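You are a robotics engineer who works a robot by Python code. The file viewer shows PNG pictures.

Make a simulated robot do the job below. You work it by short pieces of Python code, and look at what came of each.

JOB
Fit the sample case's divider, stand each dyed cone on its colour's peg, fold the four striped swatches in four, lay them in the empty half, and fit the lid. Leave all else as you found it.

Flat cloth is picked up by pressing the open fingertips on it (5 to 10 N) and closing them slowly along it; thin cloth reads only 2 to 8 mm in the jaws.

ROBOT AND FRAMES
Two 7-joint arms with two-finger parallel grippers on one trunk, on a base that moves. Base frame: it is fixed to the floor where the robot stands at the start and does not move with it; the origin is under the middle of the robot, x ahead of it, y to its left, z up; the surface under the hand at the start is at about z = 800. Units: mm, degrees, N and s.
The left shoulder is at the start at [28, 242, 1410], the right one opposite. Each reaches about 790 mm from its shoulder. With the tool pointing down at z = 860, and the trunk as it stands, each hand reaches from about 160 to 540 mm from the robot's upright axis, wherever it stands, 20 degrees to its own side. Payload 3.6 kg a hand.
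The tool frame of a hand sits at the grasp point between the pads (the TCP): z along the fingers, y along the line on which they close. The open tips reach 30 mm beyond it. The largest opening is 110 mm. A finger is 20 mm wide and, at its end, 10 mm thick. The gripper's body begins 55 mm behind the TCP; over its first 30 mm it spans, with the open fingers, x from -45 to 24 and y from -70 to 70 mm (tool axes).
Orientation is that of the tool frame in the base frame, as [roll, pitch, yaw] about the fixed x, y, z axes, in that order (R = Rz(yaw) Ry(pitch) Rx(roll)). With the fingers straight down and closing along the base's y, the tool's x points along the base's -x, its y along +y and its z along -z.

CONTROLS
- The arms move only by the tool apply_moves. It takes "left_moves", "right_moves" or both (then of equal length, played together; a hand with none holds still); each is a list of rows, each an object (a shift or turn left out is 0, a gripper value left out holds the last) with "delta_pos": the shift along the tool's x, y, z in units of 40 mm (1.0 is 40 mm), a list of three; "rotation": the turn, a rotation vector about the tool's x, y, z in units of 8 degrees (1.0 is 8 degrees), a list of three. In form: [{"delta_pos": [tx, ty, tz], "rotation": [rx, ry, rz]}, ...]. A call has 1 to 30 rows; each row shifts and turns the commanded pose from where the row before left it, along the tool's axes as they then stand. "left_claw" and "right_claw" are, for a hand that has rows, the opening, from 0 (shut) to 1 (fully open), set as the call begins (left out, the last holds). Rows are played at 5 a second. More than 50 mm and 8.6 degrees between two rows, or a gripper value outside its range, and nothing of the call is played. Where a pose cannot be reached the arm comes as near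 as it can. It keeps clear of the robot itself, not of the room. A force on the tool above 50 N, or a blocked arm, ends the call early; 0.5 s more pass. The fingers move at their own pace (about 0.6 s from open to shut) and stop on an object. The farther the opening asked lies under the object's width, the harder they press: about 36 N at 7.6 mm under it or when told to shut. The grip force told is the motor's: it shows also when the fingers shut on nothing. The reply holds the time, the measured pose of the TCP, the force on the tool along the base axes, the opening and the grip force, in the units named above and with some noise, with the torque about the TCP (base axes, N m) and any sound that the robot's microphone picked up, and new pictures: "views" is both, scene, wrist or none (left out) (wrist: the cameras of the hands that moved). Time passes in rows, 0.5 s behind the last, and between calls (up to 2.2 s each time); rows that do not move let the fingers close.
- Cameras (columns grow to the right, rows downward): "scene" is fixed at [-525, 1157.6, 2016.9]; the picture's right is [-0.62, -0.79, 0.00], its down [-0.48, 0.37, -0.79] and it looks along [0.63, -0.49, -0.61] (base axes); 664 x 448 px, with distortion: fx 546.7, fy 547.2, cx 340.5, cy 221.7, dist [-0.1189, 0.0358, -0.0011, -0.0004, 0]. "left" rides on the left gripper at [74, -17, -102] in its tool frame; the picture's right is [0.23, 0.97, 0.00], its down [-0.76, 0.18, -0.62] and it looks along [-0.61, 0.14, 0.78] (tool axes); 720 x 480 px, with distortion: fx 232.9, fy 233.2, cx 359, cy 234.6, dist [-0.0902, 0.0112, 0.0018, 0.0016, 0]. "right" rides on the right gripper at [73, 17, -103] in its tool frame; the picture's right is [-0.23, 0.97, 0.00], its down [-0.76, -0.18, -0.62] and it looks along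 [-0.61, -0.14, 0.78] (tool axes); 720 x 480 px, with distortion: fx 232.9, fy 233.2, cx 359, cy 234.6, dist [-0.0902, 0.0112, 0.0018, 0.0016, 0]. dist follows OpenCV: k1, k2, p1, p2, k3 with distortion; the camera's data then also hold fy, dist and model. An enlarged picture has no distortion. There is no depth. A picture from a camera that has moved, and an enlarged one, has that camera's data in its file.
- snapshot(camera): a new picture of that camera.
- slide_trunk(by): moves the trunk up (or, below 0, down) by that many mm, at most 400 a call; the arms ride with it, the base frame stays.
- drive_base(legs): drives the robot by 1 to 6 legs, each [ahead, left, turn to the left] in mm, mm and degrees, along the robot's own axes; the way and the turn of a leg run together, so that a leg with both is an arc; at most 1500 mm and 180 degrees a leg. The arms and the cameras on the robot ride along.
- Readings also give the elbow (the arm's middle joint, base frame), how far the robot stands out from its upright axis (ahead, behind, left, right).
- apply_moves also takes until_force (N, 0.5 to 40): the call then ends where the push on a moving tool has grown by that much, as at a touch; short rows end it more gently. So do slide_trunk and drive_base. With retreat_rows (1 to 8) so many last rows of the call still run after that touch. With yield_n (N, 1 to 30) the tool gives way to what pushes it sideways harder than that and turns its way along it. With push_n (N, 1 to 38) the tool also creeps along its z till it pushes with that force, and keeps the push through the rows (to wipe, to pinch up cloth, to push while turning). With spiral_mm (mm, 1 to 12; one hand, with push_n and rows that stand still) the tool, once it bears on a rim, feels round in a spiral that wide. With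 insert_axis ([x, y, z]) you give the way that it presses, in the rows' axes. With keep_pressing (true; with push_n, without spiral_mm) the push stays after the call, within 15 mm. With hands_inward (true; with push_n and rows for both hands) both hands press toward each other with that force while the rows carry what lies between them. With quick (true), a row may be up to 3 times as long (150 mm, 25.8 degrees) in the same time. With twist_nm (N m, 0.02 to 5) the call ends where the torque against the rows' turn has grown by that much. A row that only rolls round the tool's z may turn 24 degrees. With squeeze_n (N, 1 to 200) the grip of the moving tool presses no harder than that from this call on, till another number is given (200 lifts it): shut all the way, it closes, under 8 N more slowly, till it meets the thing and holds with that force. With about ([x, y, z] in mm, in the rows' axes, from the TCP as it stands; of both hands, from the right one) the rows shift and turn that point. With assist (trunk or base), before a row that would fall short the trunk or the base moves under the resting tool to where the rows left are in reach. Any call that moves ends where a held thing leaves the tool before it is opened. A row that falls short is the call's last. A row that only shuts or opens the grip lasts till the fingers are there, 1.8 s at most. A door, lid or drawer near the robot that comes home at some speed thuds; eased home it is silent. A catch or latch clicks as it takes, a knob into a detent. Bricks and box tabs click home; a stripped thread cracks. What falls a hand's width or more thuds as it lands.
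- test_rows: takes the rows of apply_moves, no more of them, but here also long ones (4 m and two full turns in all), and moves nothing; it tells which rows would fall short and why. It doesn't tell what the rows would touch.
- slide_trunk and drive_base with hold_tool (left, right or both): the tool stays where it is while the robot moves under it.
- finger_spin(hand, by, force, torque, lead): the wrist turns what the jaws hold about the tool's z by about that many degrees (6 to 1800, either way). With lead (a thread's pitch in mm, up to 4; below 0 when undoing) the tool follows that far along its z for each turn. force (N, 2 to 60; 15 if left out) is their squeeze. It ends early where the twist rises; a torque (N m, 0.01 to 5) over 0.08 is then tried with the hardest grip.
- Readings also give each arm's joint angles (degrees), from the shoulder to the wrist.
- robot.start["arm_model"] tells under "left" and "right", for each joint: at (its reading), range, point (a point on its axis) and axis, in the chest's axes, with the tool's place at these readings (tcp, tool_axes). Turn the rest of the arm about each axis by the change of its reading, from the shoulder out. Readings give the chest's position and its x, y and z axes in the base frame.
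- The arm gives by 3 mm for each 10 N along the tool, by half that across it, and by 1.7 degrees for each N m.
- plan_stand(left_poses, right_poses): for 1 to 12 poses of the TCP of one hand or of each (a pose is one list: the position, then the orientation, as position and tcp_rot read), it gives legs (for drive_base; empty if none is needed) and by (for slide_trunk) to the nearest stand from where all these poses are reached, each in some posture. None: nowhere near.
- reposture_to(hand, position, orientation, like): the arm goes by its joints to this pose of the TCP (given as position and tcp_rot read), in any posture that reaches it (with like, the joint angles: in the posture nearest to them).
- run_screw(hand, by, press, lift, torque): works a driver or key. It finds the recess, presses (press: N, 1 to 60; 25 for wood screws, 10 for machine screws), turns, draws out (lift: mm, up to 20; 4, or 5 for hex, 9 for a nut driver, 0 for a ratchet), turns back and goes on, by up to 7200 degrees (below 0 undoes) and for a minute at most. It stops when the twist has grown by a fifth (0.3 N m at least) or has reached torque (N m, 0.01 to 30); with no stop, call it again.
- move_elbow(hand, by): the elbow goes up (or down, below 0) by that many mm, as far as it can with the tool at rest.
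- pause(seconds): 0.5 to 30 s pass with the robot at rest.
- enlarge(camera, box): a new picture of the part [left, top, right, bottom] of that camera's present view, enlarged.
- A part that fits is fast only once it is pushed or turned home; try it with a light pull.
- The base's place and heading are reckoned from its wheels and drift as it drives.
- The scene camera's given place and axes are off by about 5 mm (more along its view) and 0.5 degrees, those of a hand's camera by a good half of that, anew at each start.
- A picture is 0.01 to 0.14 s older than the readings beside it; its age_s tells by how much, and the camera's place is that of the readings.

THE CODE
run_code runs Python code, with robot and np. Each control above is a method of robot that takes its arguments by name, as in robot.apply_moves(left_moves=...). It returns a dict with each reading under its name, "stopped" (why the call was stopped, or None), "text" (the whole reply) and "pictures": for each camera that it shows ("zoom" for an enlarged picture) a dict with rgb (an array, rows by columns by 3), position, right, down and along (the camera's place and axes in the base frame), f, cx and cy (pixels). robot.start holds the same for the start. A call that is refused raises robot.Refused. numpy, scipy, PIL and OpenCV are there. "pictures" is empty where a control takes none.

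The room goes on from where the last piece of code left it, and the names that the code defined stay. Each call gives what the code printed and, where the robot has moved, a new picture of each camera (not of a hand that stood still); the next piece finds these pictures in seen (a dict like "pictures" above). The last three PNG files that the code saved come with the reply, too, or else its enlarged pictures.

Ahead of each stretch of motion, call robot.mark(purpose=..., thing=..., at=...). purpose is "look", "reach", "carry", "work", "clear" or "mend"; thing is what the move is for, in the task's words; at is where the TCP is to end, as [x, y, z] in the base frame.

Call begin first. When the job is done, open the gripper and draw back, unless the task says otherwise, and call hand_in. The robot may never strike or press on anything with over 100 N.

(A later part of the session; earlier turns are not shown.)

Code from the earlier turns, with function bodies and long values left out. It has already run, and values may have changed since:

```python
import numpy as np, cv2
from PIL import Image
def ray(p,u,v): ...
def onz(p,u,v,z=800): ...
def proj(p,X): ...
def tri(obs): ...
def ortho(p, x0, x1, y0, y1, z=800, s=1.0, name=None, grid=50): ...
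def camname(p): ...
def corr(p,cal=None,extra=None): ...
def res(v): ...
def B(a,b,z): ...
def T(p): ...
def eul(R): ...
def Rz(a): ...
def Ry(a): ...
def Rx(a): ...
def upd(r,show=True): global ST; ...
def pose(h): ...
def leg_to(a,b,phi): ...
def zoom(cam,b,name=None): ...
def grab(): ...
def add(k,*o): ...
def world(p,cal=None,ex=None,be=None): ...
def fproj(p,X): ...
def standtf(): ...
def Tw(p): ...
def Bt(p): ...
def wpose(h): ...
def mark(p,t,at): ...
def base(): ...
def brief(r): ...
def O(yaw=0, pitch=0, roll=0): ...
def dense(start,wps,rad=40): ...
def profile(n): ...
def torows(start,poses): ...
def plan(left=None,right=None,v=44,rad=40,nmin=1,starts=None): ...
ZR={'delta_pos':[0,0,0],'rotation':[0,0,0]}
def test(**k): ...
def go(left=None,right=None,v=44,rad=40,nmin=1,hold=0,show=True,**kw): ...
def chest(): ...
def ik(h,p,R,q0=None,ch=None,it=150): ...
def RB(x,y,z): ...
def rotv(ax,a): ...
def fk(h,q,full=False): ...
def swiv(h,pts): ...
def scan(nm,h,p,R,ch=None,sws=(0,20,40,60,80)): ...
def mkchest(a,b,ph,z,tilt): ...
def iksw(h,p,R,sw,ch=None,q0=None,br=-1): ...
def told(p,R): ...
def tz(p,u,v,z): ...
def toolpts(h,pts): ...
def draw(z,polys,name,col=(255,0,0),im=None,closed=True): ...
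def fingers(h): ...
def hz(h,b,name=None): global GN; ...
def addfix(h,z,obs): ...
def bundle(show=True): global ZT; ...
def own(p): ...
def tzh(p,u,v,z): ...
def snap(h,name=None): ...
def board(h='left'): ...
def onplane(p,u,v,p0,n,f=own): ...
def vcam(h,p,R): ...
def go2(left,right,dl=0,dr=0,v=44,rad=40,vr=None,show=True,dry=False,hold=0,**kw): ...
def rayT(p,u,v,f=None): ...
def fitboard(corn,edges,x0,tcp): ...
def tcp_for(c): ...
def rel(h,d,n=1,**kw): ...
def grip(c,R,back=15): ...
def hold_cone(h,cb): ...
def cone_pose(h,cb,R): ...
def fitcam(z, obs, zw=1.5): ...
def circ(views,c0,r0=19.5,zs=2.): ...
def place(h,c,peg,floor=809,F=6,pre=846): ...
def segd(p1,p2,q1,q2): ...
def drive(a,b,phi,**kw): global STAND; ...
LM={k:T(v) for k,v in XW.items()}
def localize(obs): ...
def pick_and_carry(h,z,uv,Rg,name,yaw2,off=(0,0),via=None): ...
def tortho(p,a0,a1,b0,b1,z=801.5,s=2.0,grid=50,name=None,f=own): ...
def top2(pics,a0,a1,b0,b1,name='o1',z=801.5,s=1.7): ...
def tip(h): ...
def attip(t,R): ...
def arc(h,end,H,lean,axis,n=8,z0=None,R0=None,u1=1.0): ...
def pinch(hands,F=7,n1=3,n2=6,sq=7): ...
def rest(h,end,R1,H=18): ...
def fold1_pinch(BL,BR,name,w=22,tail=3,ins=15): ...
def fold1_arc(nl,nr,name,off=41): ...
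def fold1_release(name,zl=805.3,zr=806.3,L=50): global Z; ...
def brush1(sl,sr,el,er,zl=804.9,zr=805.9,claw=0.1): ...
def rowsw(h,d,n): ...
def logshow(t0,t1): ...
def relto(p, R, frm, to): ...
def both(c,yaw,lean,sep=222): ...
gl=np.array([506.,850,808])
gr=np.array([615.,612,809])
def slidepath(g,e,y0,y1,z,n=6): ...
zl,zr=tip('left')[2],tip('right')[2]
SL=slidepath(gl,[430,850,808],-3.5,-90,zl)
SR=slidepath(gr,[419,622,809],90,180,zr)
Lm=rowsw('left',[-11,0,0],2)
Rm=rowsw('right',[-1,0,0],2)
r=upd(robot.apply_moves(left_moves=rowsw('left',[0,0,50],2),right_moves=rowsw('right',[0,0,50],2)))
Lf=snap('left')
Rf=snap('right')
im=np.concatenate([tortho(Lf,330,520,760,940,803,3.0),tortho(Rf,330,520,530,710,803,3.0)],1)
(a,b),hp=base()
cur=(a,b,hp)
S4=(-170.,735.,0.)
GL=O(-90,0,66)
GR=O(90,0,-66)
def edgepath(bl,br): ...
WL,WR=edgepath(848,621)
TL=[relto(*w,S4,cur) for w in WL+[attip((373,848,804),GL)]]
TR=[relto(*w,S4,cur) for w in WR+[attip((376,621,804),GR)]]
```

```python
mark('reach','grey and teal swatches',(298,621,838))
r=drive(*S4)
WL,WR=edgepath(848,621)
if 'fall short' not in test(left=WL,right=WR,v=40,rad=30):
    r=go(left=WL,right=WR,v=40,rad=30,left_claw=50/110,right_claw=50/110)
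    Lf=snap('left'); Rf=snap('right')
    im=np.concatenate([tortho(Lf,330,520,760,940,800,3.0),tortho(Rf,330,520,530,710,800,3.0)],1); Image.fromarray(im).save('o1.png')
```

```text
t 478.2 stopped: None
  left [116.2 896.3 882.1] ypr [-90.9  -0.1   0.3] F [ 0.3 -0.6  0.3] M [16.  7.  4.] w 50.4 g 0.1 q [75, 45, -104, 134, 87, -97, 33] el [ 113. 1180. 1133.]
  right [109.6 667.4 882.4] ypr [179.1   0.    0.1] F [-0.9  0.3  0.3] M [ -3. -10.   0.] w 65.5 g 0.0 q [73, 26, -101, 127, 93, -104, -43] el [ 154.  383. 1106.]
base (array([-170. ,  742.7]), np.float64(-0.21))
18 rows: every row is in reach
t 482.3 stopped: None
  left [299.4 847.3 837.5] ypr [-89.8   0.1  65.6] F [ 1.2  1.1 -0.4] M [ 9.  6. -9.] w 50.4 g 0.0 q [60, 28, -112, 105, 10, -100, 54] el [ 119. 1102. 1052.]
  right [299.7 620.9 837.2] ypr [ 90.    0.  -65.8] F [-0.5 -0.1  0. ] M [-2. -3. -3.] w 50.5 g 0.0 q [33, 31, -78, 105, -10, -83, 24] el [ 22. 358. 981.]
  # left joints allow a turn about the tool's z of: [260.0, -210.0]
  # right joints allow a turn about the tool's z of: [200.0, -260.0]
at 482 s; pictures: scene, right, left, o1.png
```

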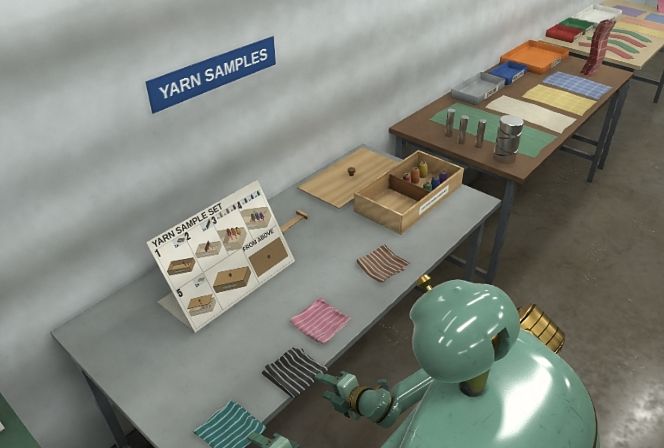

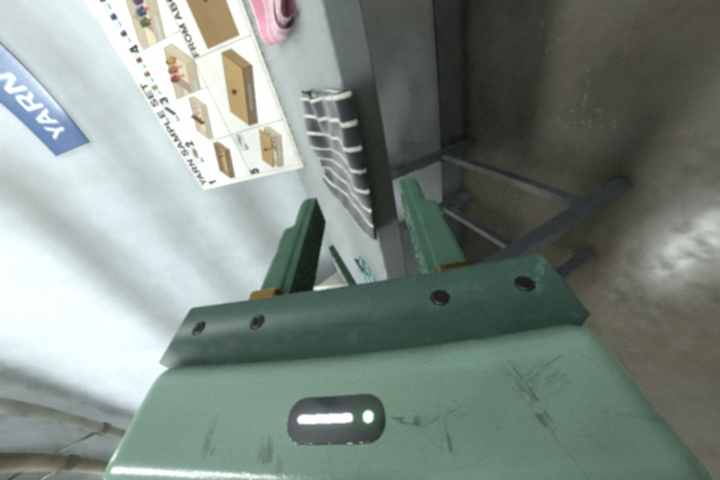

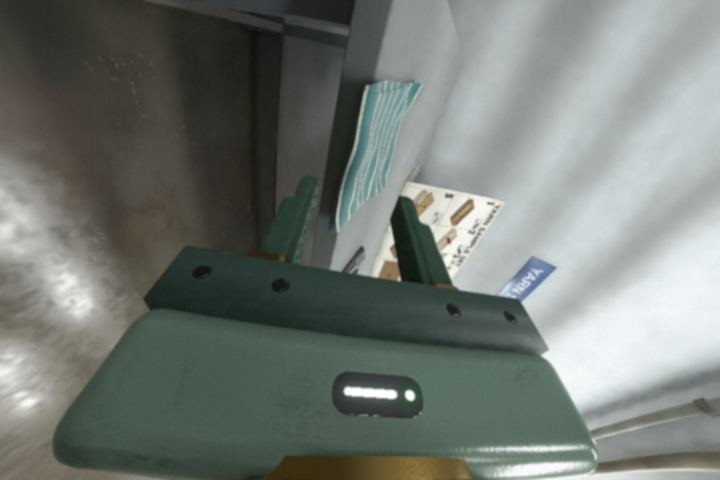

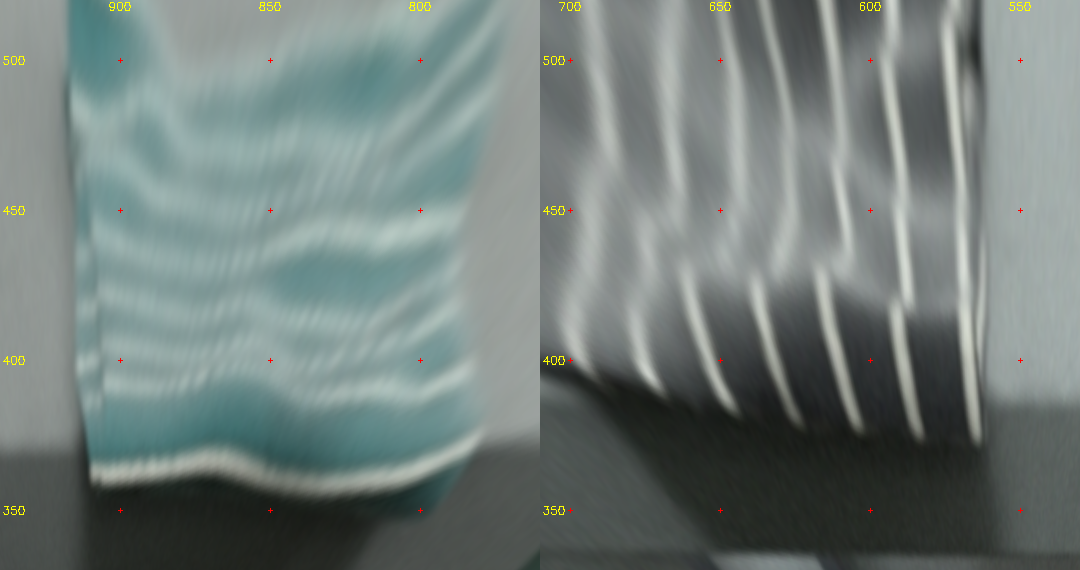

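```python
ZL=hz('left',[300,60,440,270],'z0'); ZRr=hz('right',[290,60,430,270],'z1')
print(T(own(ZL)['position']),T(own(ZRr)['position']), ZL['rgb'].shape)
```

```text
[200.6 920.9 863.4] [204.8 546.  864.1] (482, 720, 3)
at 482 s; pictures: z0.png, z1.png
```

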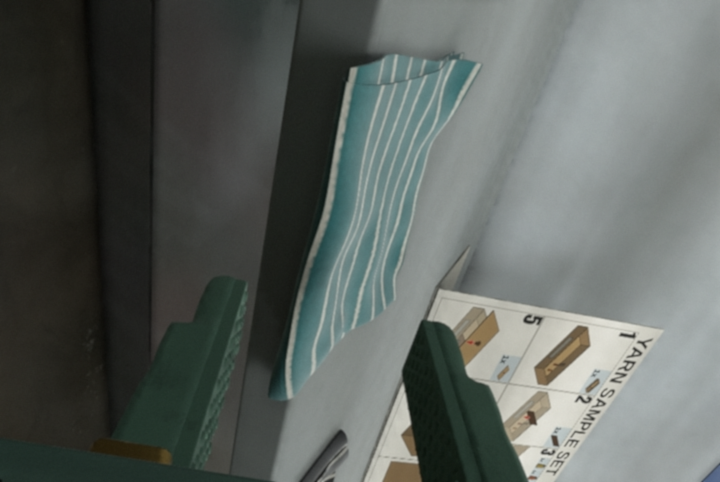

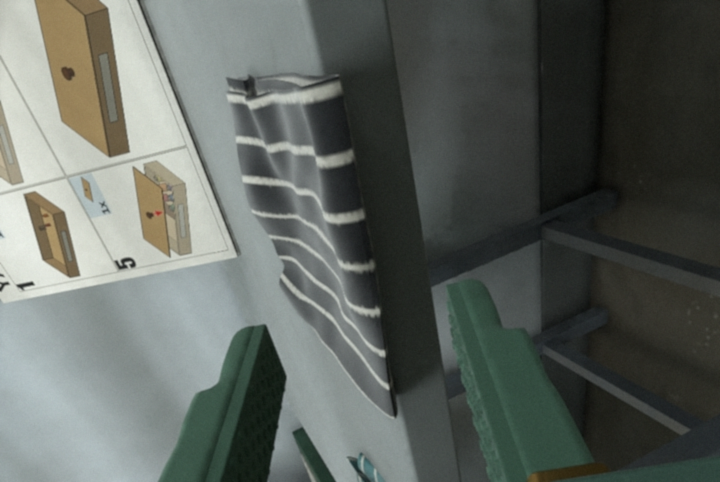

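```python
def edgefit(p,ut,ub,v):
    g=p['rgb'].astype(float).mean(2); out=[]
    o=T(own(p)['position'])
    for u0 in (ut,ub):
        row=g[v-3:v+4].mean(0); d=np.abs(np.gradient(np.convolve(row,np.ones(3)/3,'same'))); seg=d[u0-9:u0+10]; w=seg**3; u=u0-9+(w*np.arange(19)).sum()/w.sum()
        X=tzh(p,u,v,700); out.append((o[2]-700)/(X[0]-o[0]))
    st,sb=out
    return [(t,np.round([o[0]+t/(sb-st),o[2]-st*t/(sb-st)],1)) for t in(28,30,32)], np.round(o[0]+(o[2]-800)/st,1)
print(edgefit(ZL,376,298,20)); print(edgefit(ZRr,312,387,20))
for k,(u,v) in {'L':(440,289)}.items(): print('card foot',tzh(ZL,u,v,801))
print('card foot R',tzh(ZRr,238,257,801), LM['card bot left'])
```

```text
([(28, array([397.8, 790. ])), (30, array([411.9, 784.7])), (32, array([426. , 779.5]))], np.float64(370.9))
([(28, array([407.5, 792.2])), (30, array([422. , 787.1])), (32, array([436.5, 782. ]))], np.float64(385.7))
card foot [807.3 687.5 801. ]
card foot R [858.8 760.6 801. ] [732.1 709.9 809. ]
at 482 s; pictures: none, as the robot has not moved
```

```python
WL=[attip((371,848,802.5),GL)]; WR=[attip((381.5,625,804.5),GR)]
mark('reach','grey and teal swatches',WR[-1][0])
r=go(left=WL,right=WR,v=10,until_force=5)
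ZL=hz('left',[280,60,460,270],'z0'); ZRr=hz('right',[270,60,450,270],'z1')
```

```text
t 485.2 stopped: None
  left [344.1 848.4 814.9] ypr [-90.1   0.1  66.1] F [-0.1 -0.1  0.1] M [0. 0. 0.] w 50.4 g 0.0 q [63, 24, -114, 93, 8, -89, 54] el [ 133. 1083. 1058.]
  right [354.  625.5 816.9] ypr [ 90.1   0.1 -65.7] F [ 0.2 -0.5 -0.2] M [ 4. -2.  5.] w 50.5 g 0.1 q [39, 27, -79, 91, -10, -74, 24] el [ 53. 383. 988.]
  # left joints allow a turn about the tool's z of: [250.0, -210.0]
  # right joints allow a turn about the tool's z of: [190.0, -250.0]
at 485 s; pictures: scene, right, left, z0.png, z1.png
```

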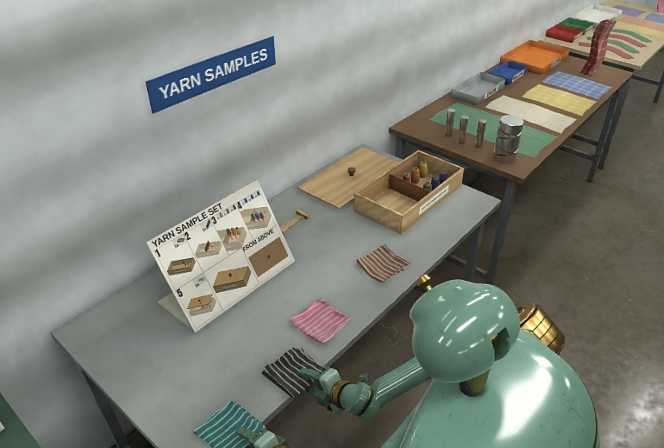

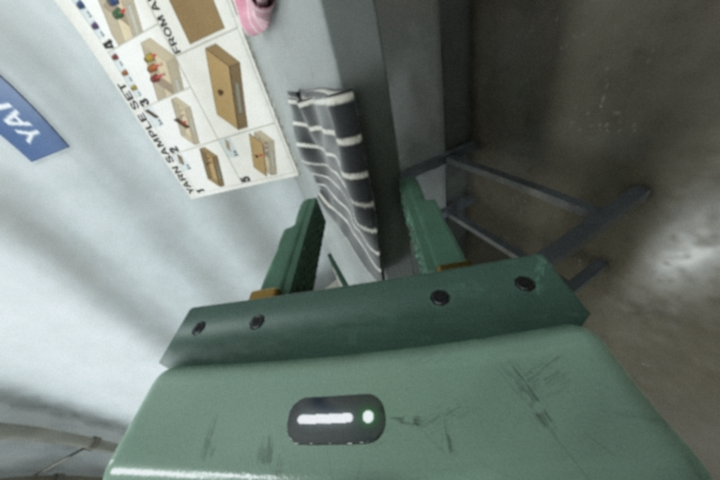

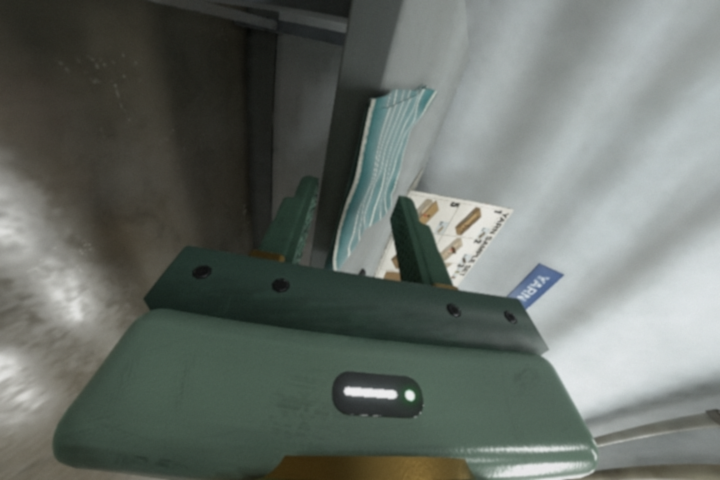

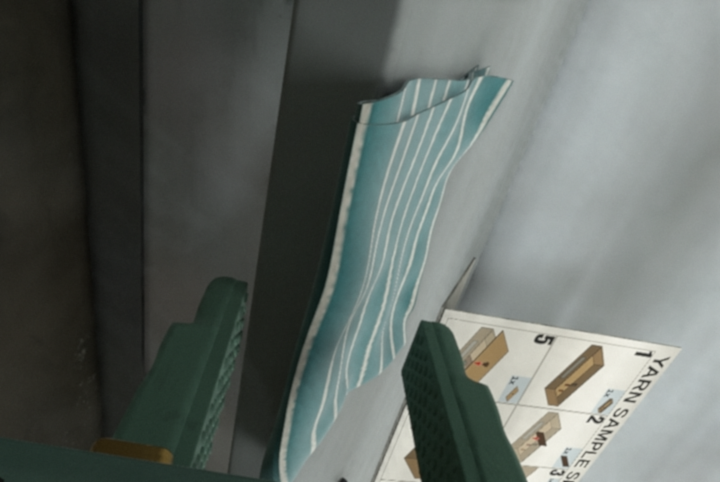

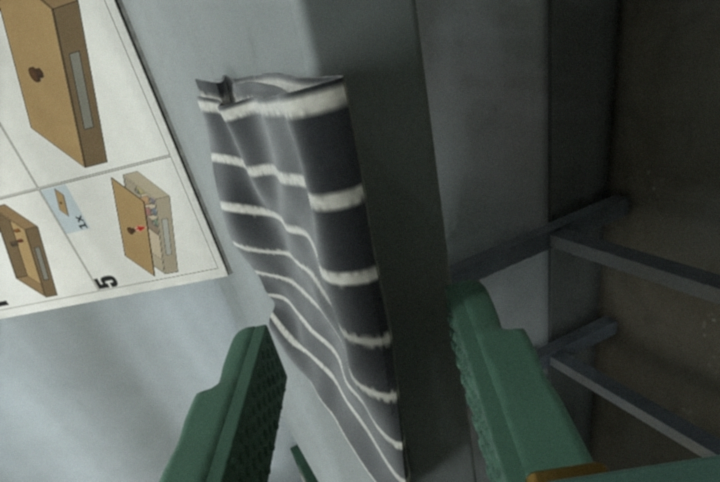

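```python
def edgefit(p,ut,ub,v,t=25):
    g=p['rgb'].astype(float).mean(2); out=[]
    o=T(own(p)['position'])
    for u0 in (ut,ub):
        row=g[v-3:v+4].mean(0); d=np.abs(np.gradient(np.convolve(row,np.ones(3)/3,'same'))); seg=d[u0-9:u0+10]; w=seg**3; u=u0-9+(w*np.arange(19)).sum()/w.sum()
        X=tzh(p,u,v,700); out.append((o[2]-700)/(X[0]-o[0]))
    st,sb=out
    return np.round([o[0]+t/(sb-st),o[2]-st*t/(sb-st)],1)
el_=edgefit(ZL,395,293,20); er_=edgefit(ZRr,310,417,20); print(el_,er_,tip('left'),tip('right'))
if 1<el_[0]-tip('left')[0]<8 and 1<er_[0]-tip('right')[0]<8:
    mark('work','grey and teal swatches',wpose('right')[0])
    r=upd(robot.apply_moves(left_moves=[ZR]*4,right_moves=[ZR]*4,left_claw=0.0,right_claw=0.0,squeeze_n=25))
    ZL=hz('left',[280,60,460,270],'z0'); ZRr=hz('right',[270,60,450,270],'z1')
```

```text
[377.6 797.3] [382.4 800.9] [371.5 848.4 802.7] [381.4 625.5 804.6]
t 487.6 stopped: None
  left [343.3 848.  816.3] ypr [-90.1   0.   66.5] F [0.5 0.3 3.3] M [  1. -16.   0.] w 3.2 g 22.9 q [63, 24, -114, 93, 7, -89, 54] el [ 132. 1083. 1057.]
  right [349.8 624.7 817.1] ypr [ 90.1   0.  -65.8] F [-9.2 -2.8  1.4] M [-1.  0. 10.] w 3.4 g 23.2 q [39, 27, -79, 92, -11, -74, 25] el [ 51. 381. 987.]
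  # left joints allow a turn about the tool's z of: [250.0, -210.0]
  # right joints allow a turn about the tool's z of: [190.0, -250.0]
at 488 s; pictures: scene, right, left, z0.png, z1.png
```

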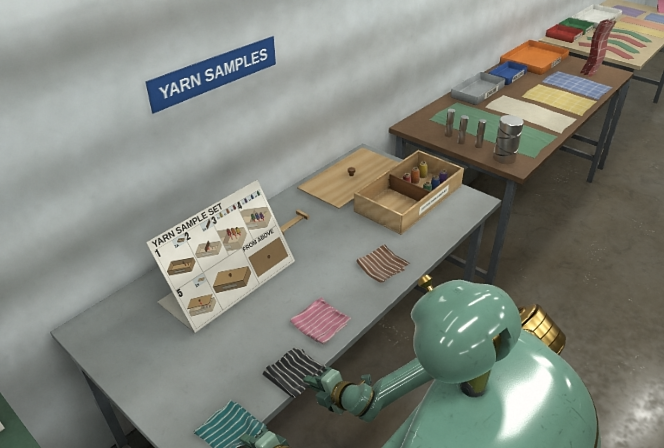

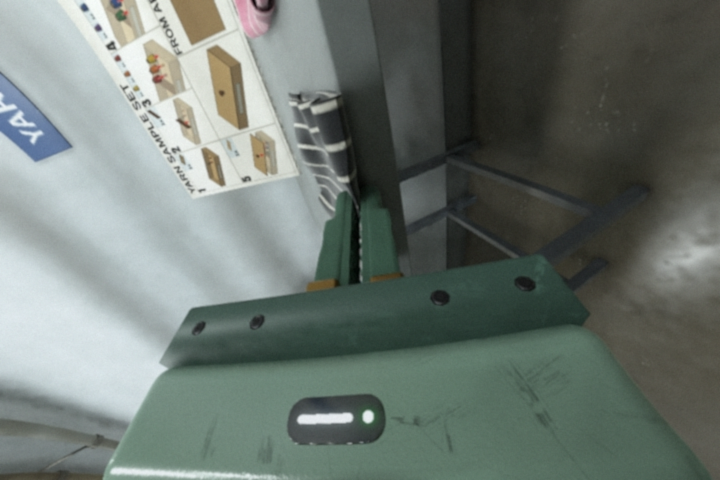

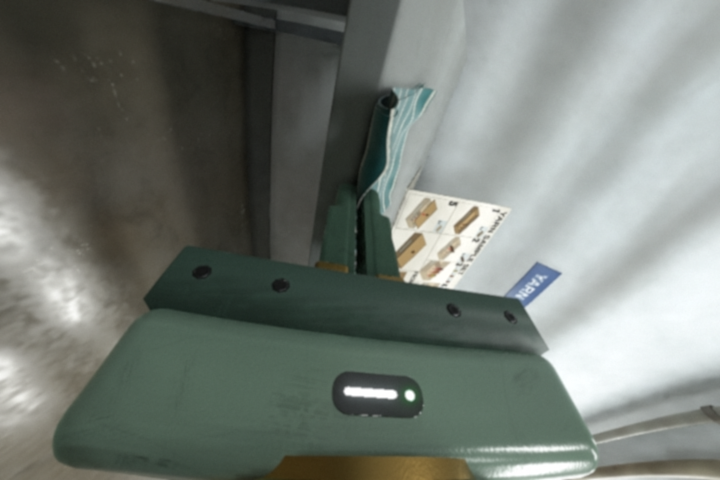

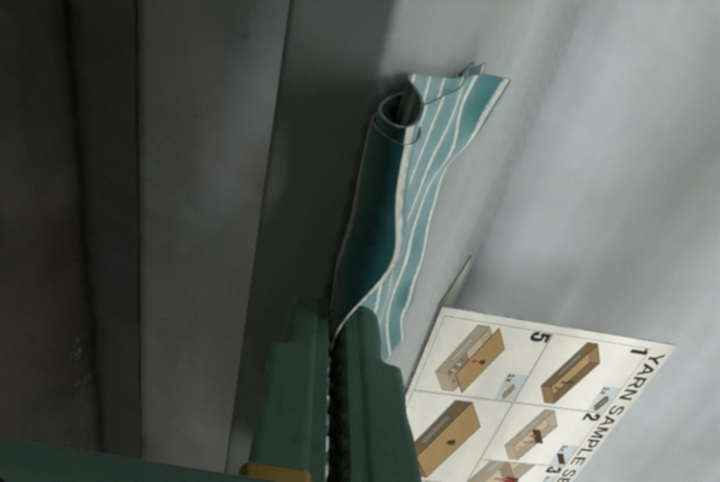

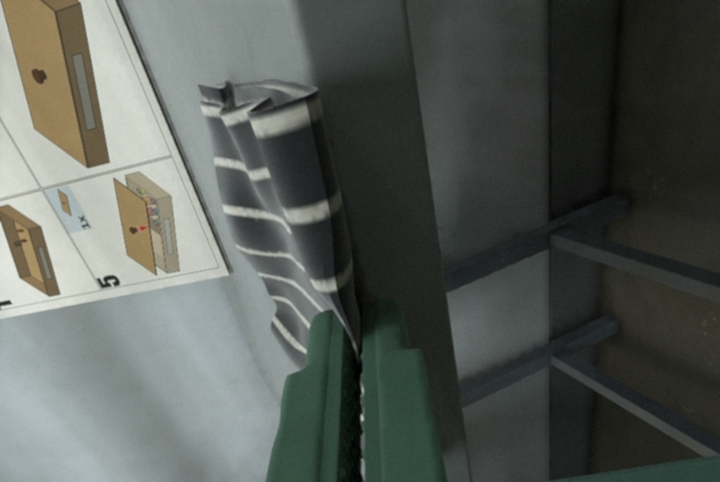

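```python
tl,tr=tip('left'),tip('right')
def liftpath(t,s,b1):
    Y=-90*s
    return [attip((t[0]-4,t[1],t[2]+8),O(Y,0,s*65)),attip((384,t[1],850),O(Y,0,s*48)),attip((392,t[1],915),O(Y,0,s*26)),attip((370,b1,975),O(Y,0,s*12)),attip((330,b1,1022),O(Y,0,s*6))]
WL=liftpath(tl,1,856); WR=liftpath(tr,-1,626)
if 'fall short' not in test(left=WL,right=WR,v=24,rad=15):
    mark('carry','grey and teal swatches',WR[-1][0])
    r=go(left=WL,right=WR,v=24,rad=15)
    S2=zoom('scene',[170,280,400,440],'z1')
```

```text
18 rows: every row is in reach
t 492.4 stopped: None
  left [ 328.1  856.5 1049.9] ypr [-90.2   0.1   6.1] F [-0.6 -1.5  0.4] M [ 14. -12.   1.] w 2.9 g 21.3 q [106, 30, -101, 99, 121, -97, 8] el [ 173. 1111. 1272.]
  right [ 329.8  626.4 1051.6] ypr [89.8 -0.1 -6.1] F [-0.4 -0.  -0.4] M [ 3. -8.  3.] w 3.0 g 21.7 q [80, 26, -66, 98, 120, -134, 24] el [ 174.  385. 1158.]
  # left joints allow a turn about the tool's z of: [210.0, -190.0]
  # right joints allow a turn about the tool's z of: [190.0, -210.0]
at 493 s; pictures: scene, right, left, z1.png
```

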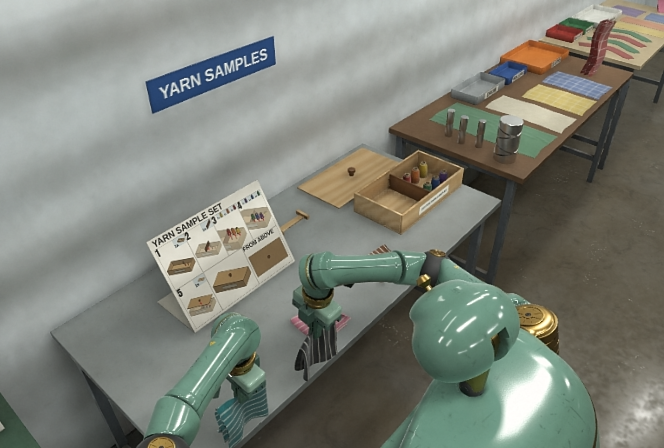

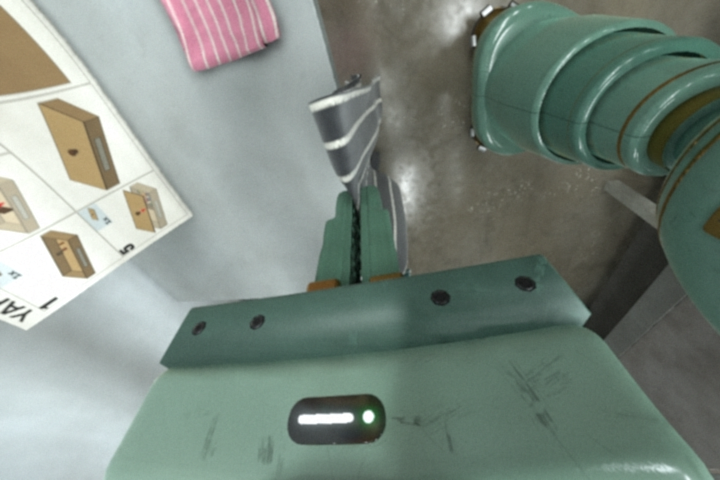

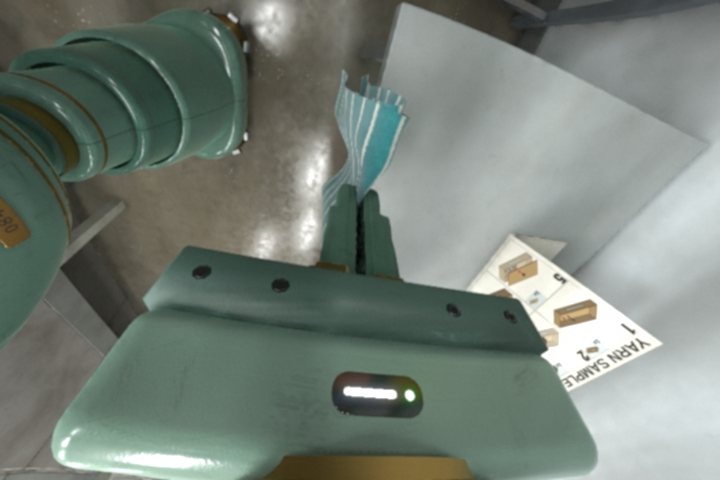

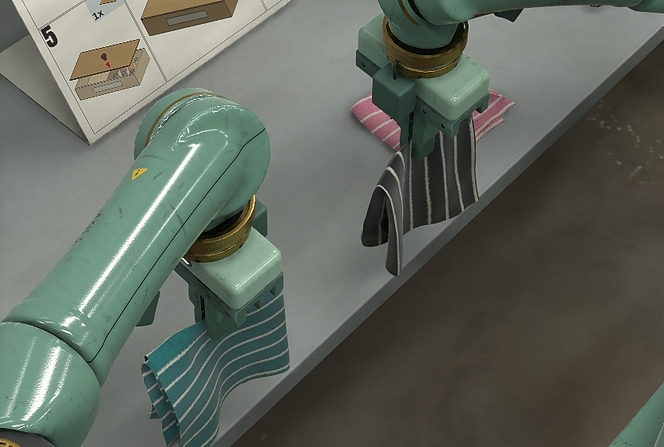

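```python
mark('carry','grey and teal swatches',(670,-256,1050))
r=drive(165,-130,0)
Lf=snap('left'); Rf=snap('right')
print({k:v for k,v in LM.items() if 'case' in k or 'knob' in k or 'lid' in k})
```

```text
t 498.2 stopped: None
  left [ 656.5   -4.2 1049.9] ypr [-89.    0.1   6.1] F [-0.4 -1.8  0.5] M [17. -9.  1.] w 2.9 g 20.8 q [106, 30, -101, 99, 121, -97, 8] el [ 496.  246. 1272.]
  right [ 662.9 -234.2 1051.2] ypr [91.  -0.1 -6.1] F [0.  0.2 0. ] M [ 1. -1.  2.] w 3.0 g 21.9 q [80, 26, -66, 98, 120, -134, 24] el [ 512. -480. 1158.]
base (array([ 159.9, -129.2]), np.float64(0.99))
{'case top FL': array([556.9, -60.2, 884.9]), 'case bot FL': array([558.5, -59.9, 800.7]), 'case top BL': array([773.8, -59.1, 886. ]), 'case top FR': array([ 559.6, -476.4,  888. ]), 'case bot FR': array([ 559.7, -478. ,  803. ]), 'knob': array([ 932. , -239.5,  839.2]), 'lid FL': array([818.7, -28.4, 815.8]), 'lid BL': array([1036.3,  -27.5,  812.9]), 'case top BR': array([ 779.5, -479.1,  885.4])}
at 500 s; pictures: scene, right, left
```

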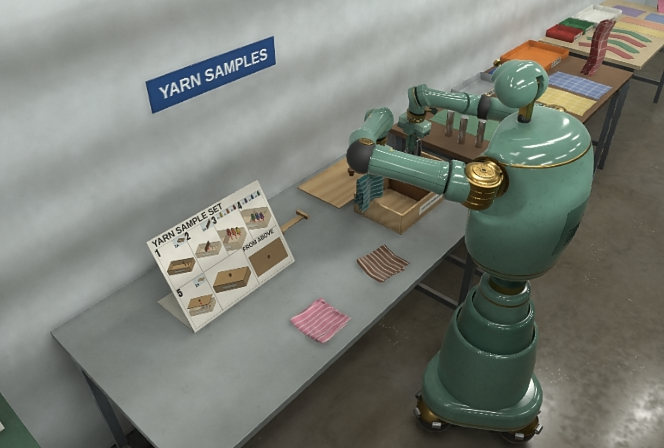

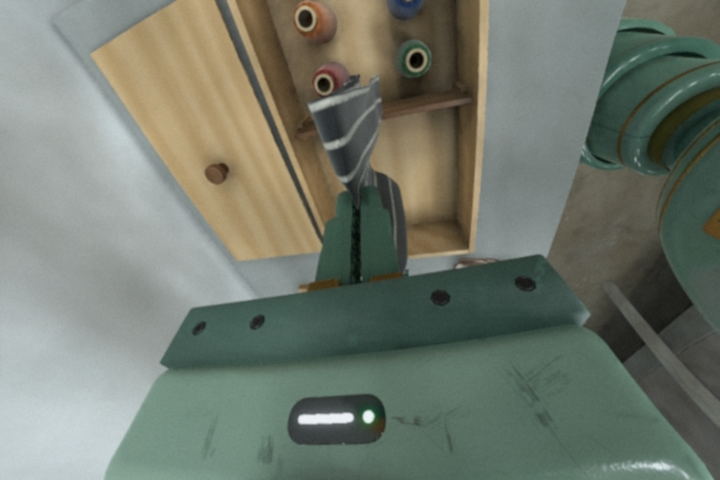

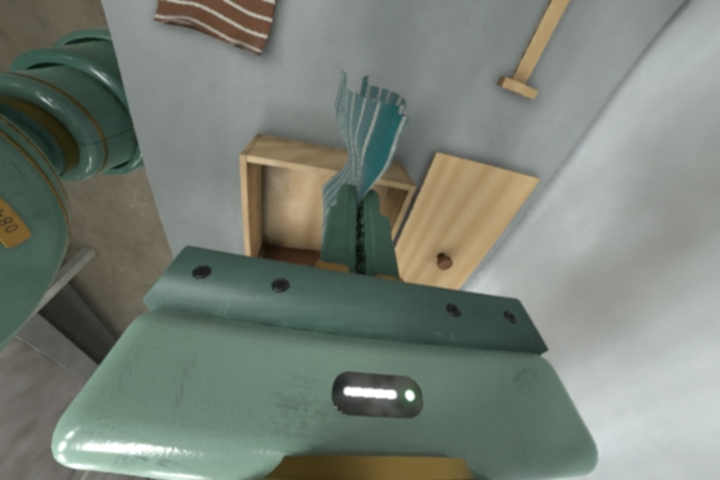

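```python
ZL=hz('left',[225,110,555,330],'z0'); ZRr=hz('right',[190,60,505,270],'z1')
```

```text
at 500 s; pictures: z0.png, z1.png
```

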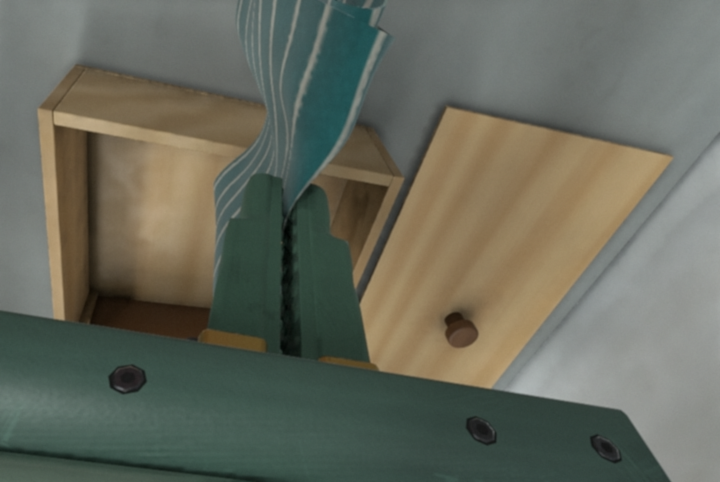

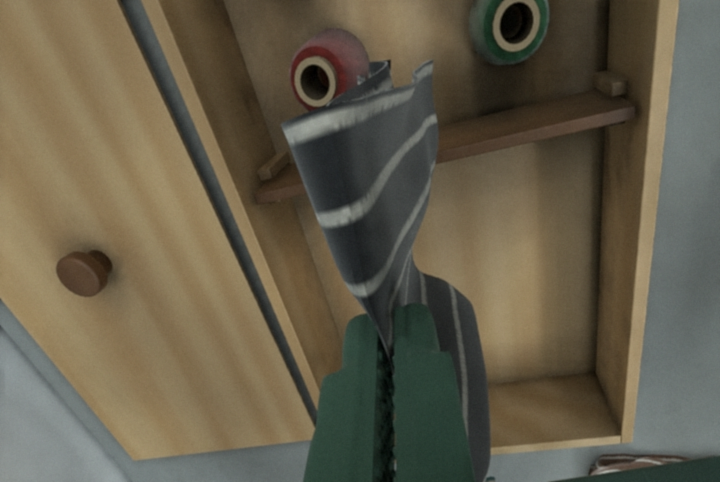

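```python
localize([(ZL,'case top FL',38,109),(ZL,'case bot FL',77,65),(ZL,'case top BL',403,176),(ZL,'lid FL',446,106),(ZL,'lid BL',673,156),(ZL,'knob',461,335),(ZRr,'case top FL',633,441),(ZRr,'lid BL',134,459),(ZRr,'knob',79,275)])
print(tip('left'),tip('right'))
print('R: inner FL top',tzh(ZRr,621,435,886),'floor FL',tzh(ZRr,594,374,807.5),'div near top',tzh(ZRr,634,113,873),'div far top',tzh(ZRr,256,200,873))
print('L: inner FL top',tzh(ZL,54,125,886),'inner BL top',tzh(ZL,388,187,886))
```

```text
base err change [ 8.94 -6.04 -0.82] res [ 0.5  0.1  0.8 -0.5  0.8 -0.3  0.5 -1.2 -1.1 -1.6  0.6  0.3 -0.1 -2.9
  2.  -3.9  1.2 -6.6] (array([ 167.46, -136.95]), np.float64(0.16))
[ 669.   -19.  1020.1] [ 672.1 -249.1 1021.4]
R: inner FL top [565.2 -63.7 886. ] floor FL [567.1 -59.8 807.5] div near top [ 568.7 -264.2  873. ] div far top [ 767.8 -263.4  873. ]
L: inner FL top [564.4 -67.2 886. ] inner BL top [766.3 -69.  886. ]
at 500 s; pictures: none, as the robot has not moved
```

```python
bc=-166
WR=[attip((612,bc,1008),O(90,0,0)),attip((603,bc,930),O(90,0,3)),attip((607,bc,916),O(90,0,5)),attip((628,bc,906),O(90,0,8)),attip((671,bc,866),O(90,0,8)),attip((719,bc,822),O(90,0,4))]
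if 'fall short' not in test(right=WR,v=16,rad=10):
    mark('carry','grey swatch',WR[-1][0])
    r=go(right=WR[:4],v=22,rad=10)
    ZRr=hz('right',[230,60,500,280],'z1')
```

```text
24 rows: every row is in reach
t 503.4 stopped: None
  left [ 665.7  -19.1 1049.9] ypr [-89.8   0.1   6.1] F [-0.8 -1.9  0.6] M [ 19. -13.   1.] w 2.9 g 21.5 q [106, 30, -101, 99, 121, -96, 8] el [ 509.  234. 1272.]
  right [ 633.1 -166.5  936. ] ypr [90.  -0.1  8.1] F [-0.3  0.5  0.2] M [-4. -6.  4.] w 3.0 g 21.3 q [69, 11, -70, 82, 114, -127, 21] el [ 511. -414. 1096.]
  # right joints allow a turn about the tool's z of: [190.0, -210.0]
at 504 s; pictures: scene, right, z1.png
```

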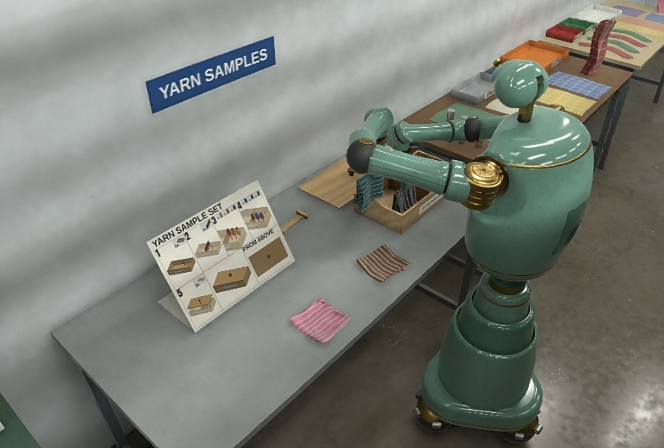

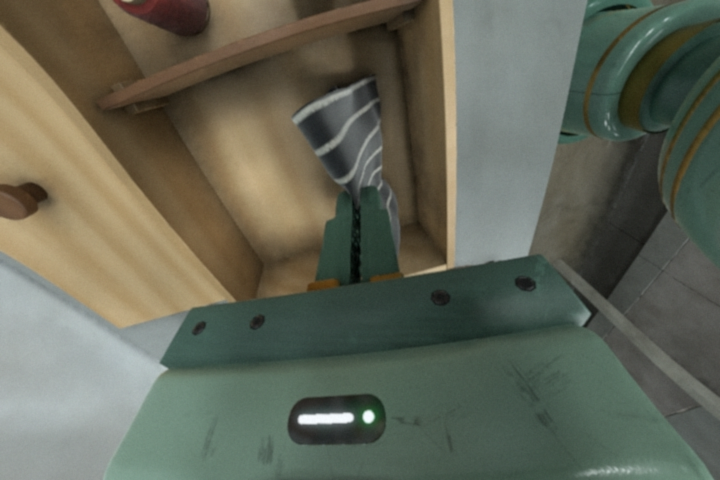

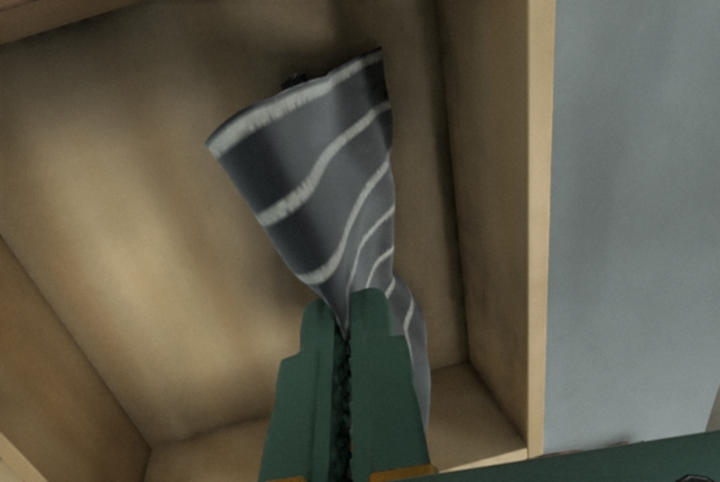

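```python
print(tzh(ZRr,293,78,809),tzh(ZRr,381,47,809))
WR=[attip((645,bc,897),O(90,0,8)),attip((680,bc,862),O(90,0,8)),attip((722,bc,823),O(90,0,4))]
r=go(right=WR,v=15,rad=10)
ZRr=hz('right',[230,60,530,280],'z1'); Rf=snap('right')
tortho(Rf,550,790,-280,-50,812,2.6,name='o1')
```

```text
[ 627.4 -225.7  809. ] [ 590.6 -227.2  809. ]
t 506.2 stopped: None
  left [ 665.7  -19.1 1049.9] ypr [-89.8   0.1   6.1] F [-0.5 -1.5  0.5] M [ 14. -10.   1.] w 2.9 g 21.5 q [106, 30, -101, 99, 121, -96, 8] el [ 509.  234. 1272.]
  right [ 724.  -166.2  853. ] ypr [90.   0.2  4.2] F [-0.4  0.3  0.6] M [-3. -8.  4.] w 3.0 g 21.7 q [68, -4, -66, 41, 88, -105, -16] el [ 507. -333. 1092.]
  # right joints allow a turn about the tool's z of: [190.0, -150.0]
at 506 s; pictures: scene, right, z1.png, o1.png
```

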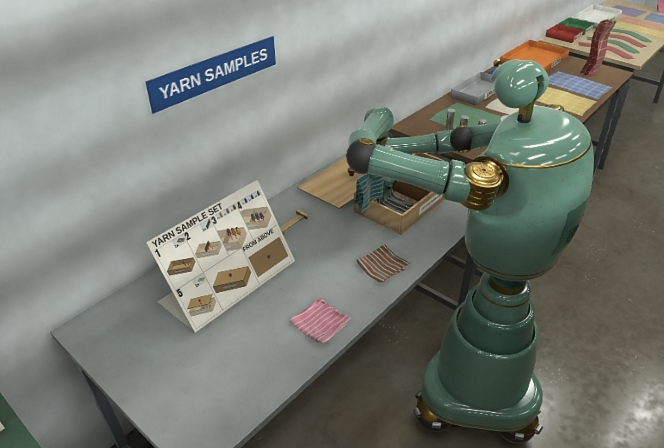

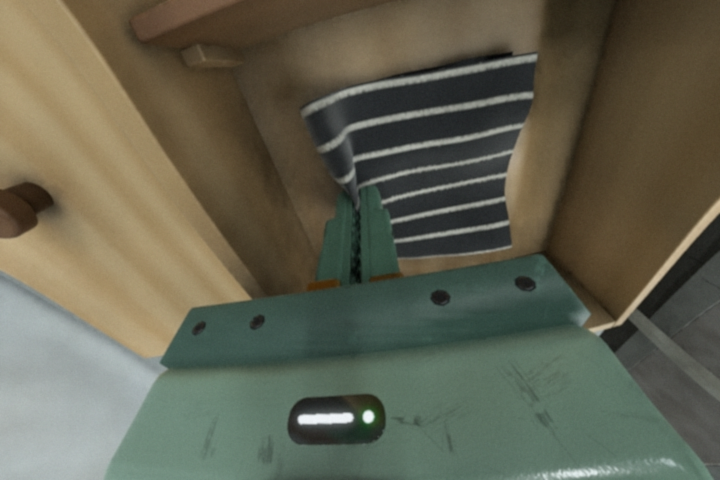

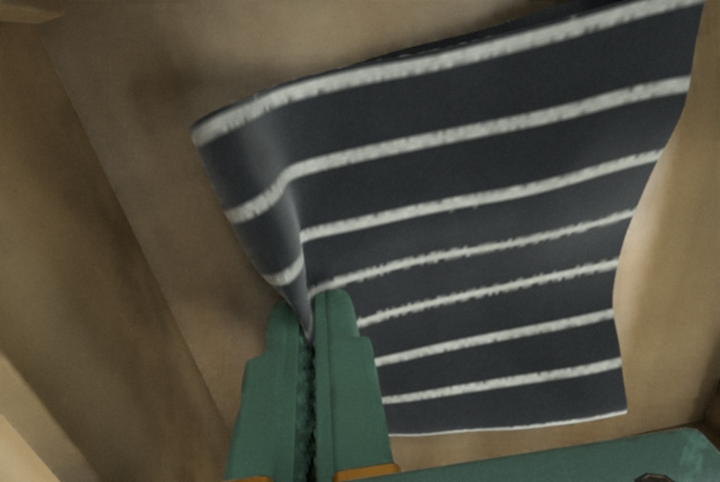

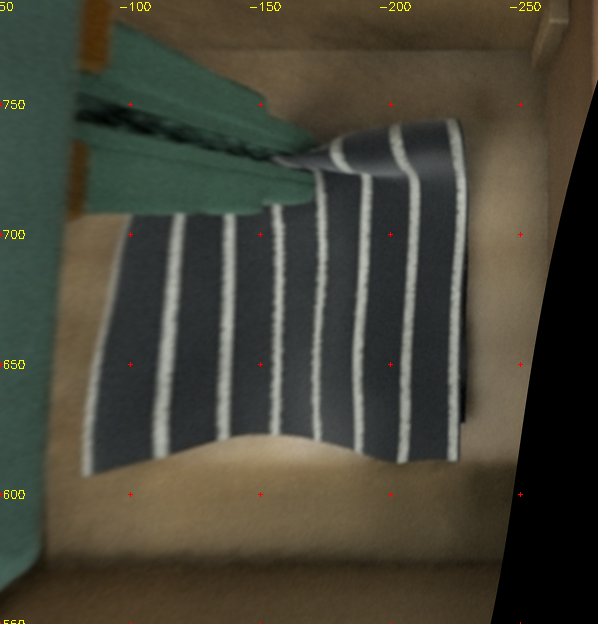

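```python
tr=tip('right'); mark('clear','grey swatch',(690,-300,990))
r=upd(robot.apply_moves(right_moves=rowsw('right',[3,0,0],1)+[ZR],right_claw=26/110,squeeze_n=200),False)
WR=[attip(tr+[6,0,25],O(90,0,1)),attip(tr+[0,0,85],O(90)),attip((680,-215,935),O(90))]
r=go(right=WR,v=30,rad=15)
ZRr=hz('right',[250,110,490,290],'z1'); Rf=snap('right')
tortho(Rf,550,790,-280,-50,812,2.6,name='o1')
```

```text
t 508.9 stopped: None
  left [ 665.7  -18.9 1049.8] ypr [-89.8   0.1   6.1] F [-0.6 -1.6  0.4] M [ 15. -12.   1.] w 2.9 g 21.2 q [106, 30, -101, 99, 121, -96, 8] el [ 508.  234. 1272.]
  right [ 679.6 -214.6  965.7] ypr [90.1  0.2 -0.2] F [-0.2 -0.1  0.6] M [ 3. -3.  2.] w 26.0 g 0.0 q [71, 17, -66, 84, 109, -128, 15] el [ 511. -446. 1109.]
  # right joints allow a turn about the tool's z of: [170.0, -200.0]
at 509 s; pictures: scene, right, z1.png, o1.png
```

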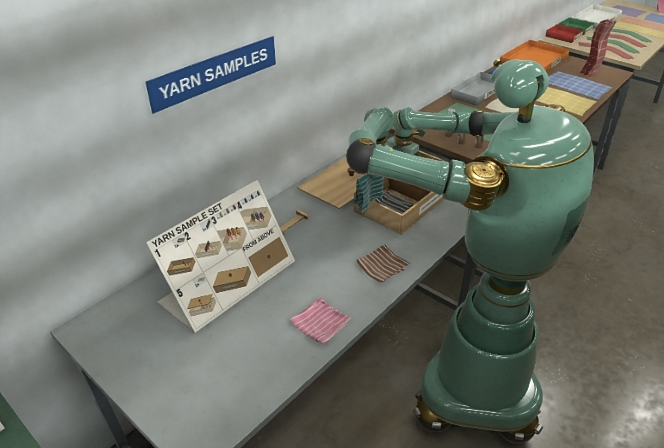

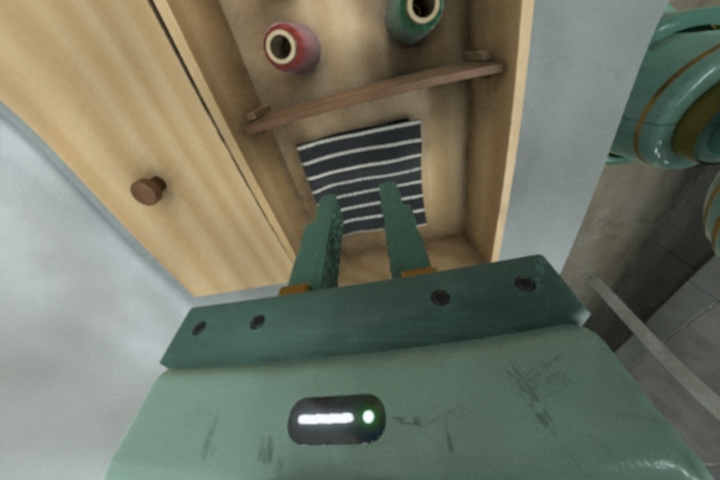

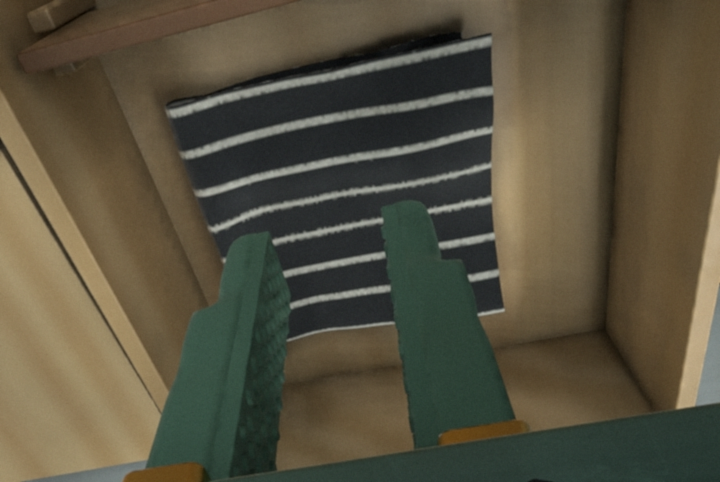

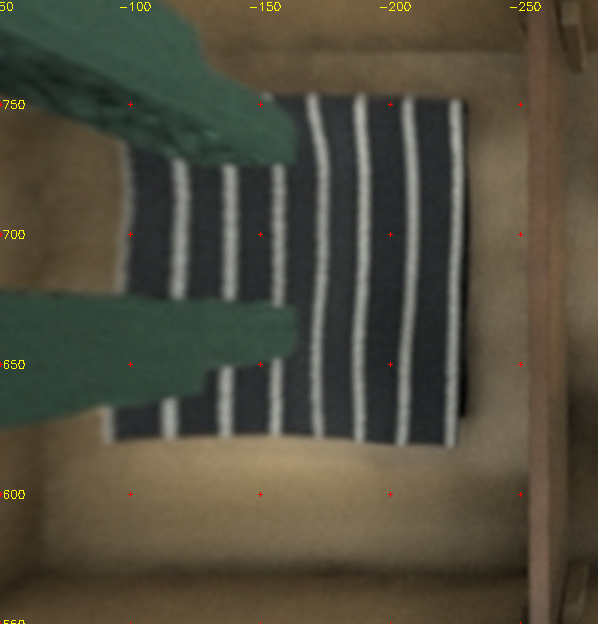

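```python
bc=-160
def OL(l): return O(-90,0,l)
WL=[attip((725,bc,1014),OL(2)),attip((737,bc,945),OL(2)),attip((734,bc,929),OL(5)),attip((716,bc,918),OL(8))]
WL2=[attip((699,bc,908),OL(8)),attip((667,bc,875),OL(8)),attip((625,bc,834),OL(4))]
WR=[attip((660,-345,975),O(90,0,0))]
if go2(WL+WL2,WR,dl=1,dry=True,v=22,vr=36,rad=10):
    mark('carry','teal swatch',WL2[-1][0])
    r=go2(WL,WR,dl=1,v=22,vr=36,rad=10)
    ZL=hz('left',[230,60,500,280],'z0'); ZRr=hz('right',[250,150,460,290],'z1')
```

```text
21 every row is in reach
t 512.1 stopped: None
  left [ 711.4 -160.4  948. ] ypr [-89.7   0.    7.7] F [-0.6 -1.5  0.5] M [ 14. -10.   1.] w 2.9 g 21.2 q [93, 1, -104, 66, 111, -86, 2] el [ 539.   80. 1205.]
  right [ 660.6 -345.6 1004.7] ypr [90.1 -0.2  0.3] F [0.  0.2 0. ] M [-1.  0.  3.] w 26.0 g 0.0 q [72, 39, -62, 99, 120, -131, 11] el [ 471. -556. 1134.]
  # left joints allow a turn about the tool's z of: [170.0, -190.0]
  # right joints allow a turn about the tool's z of: [170.0, -200.0]
at 513 s; pictures: scene, right, left, z0.png, z1.png
```

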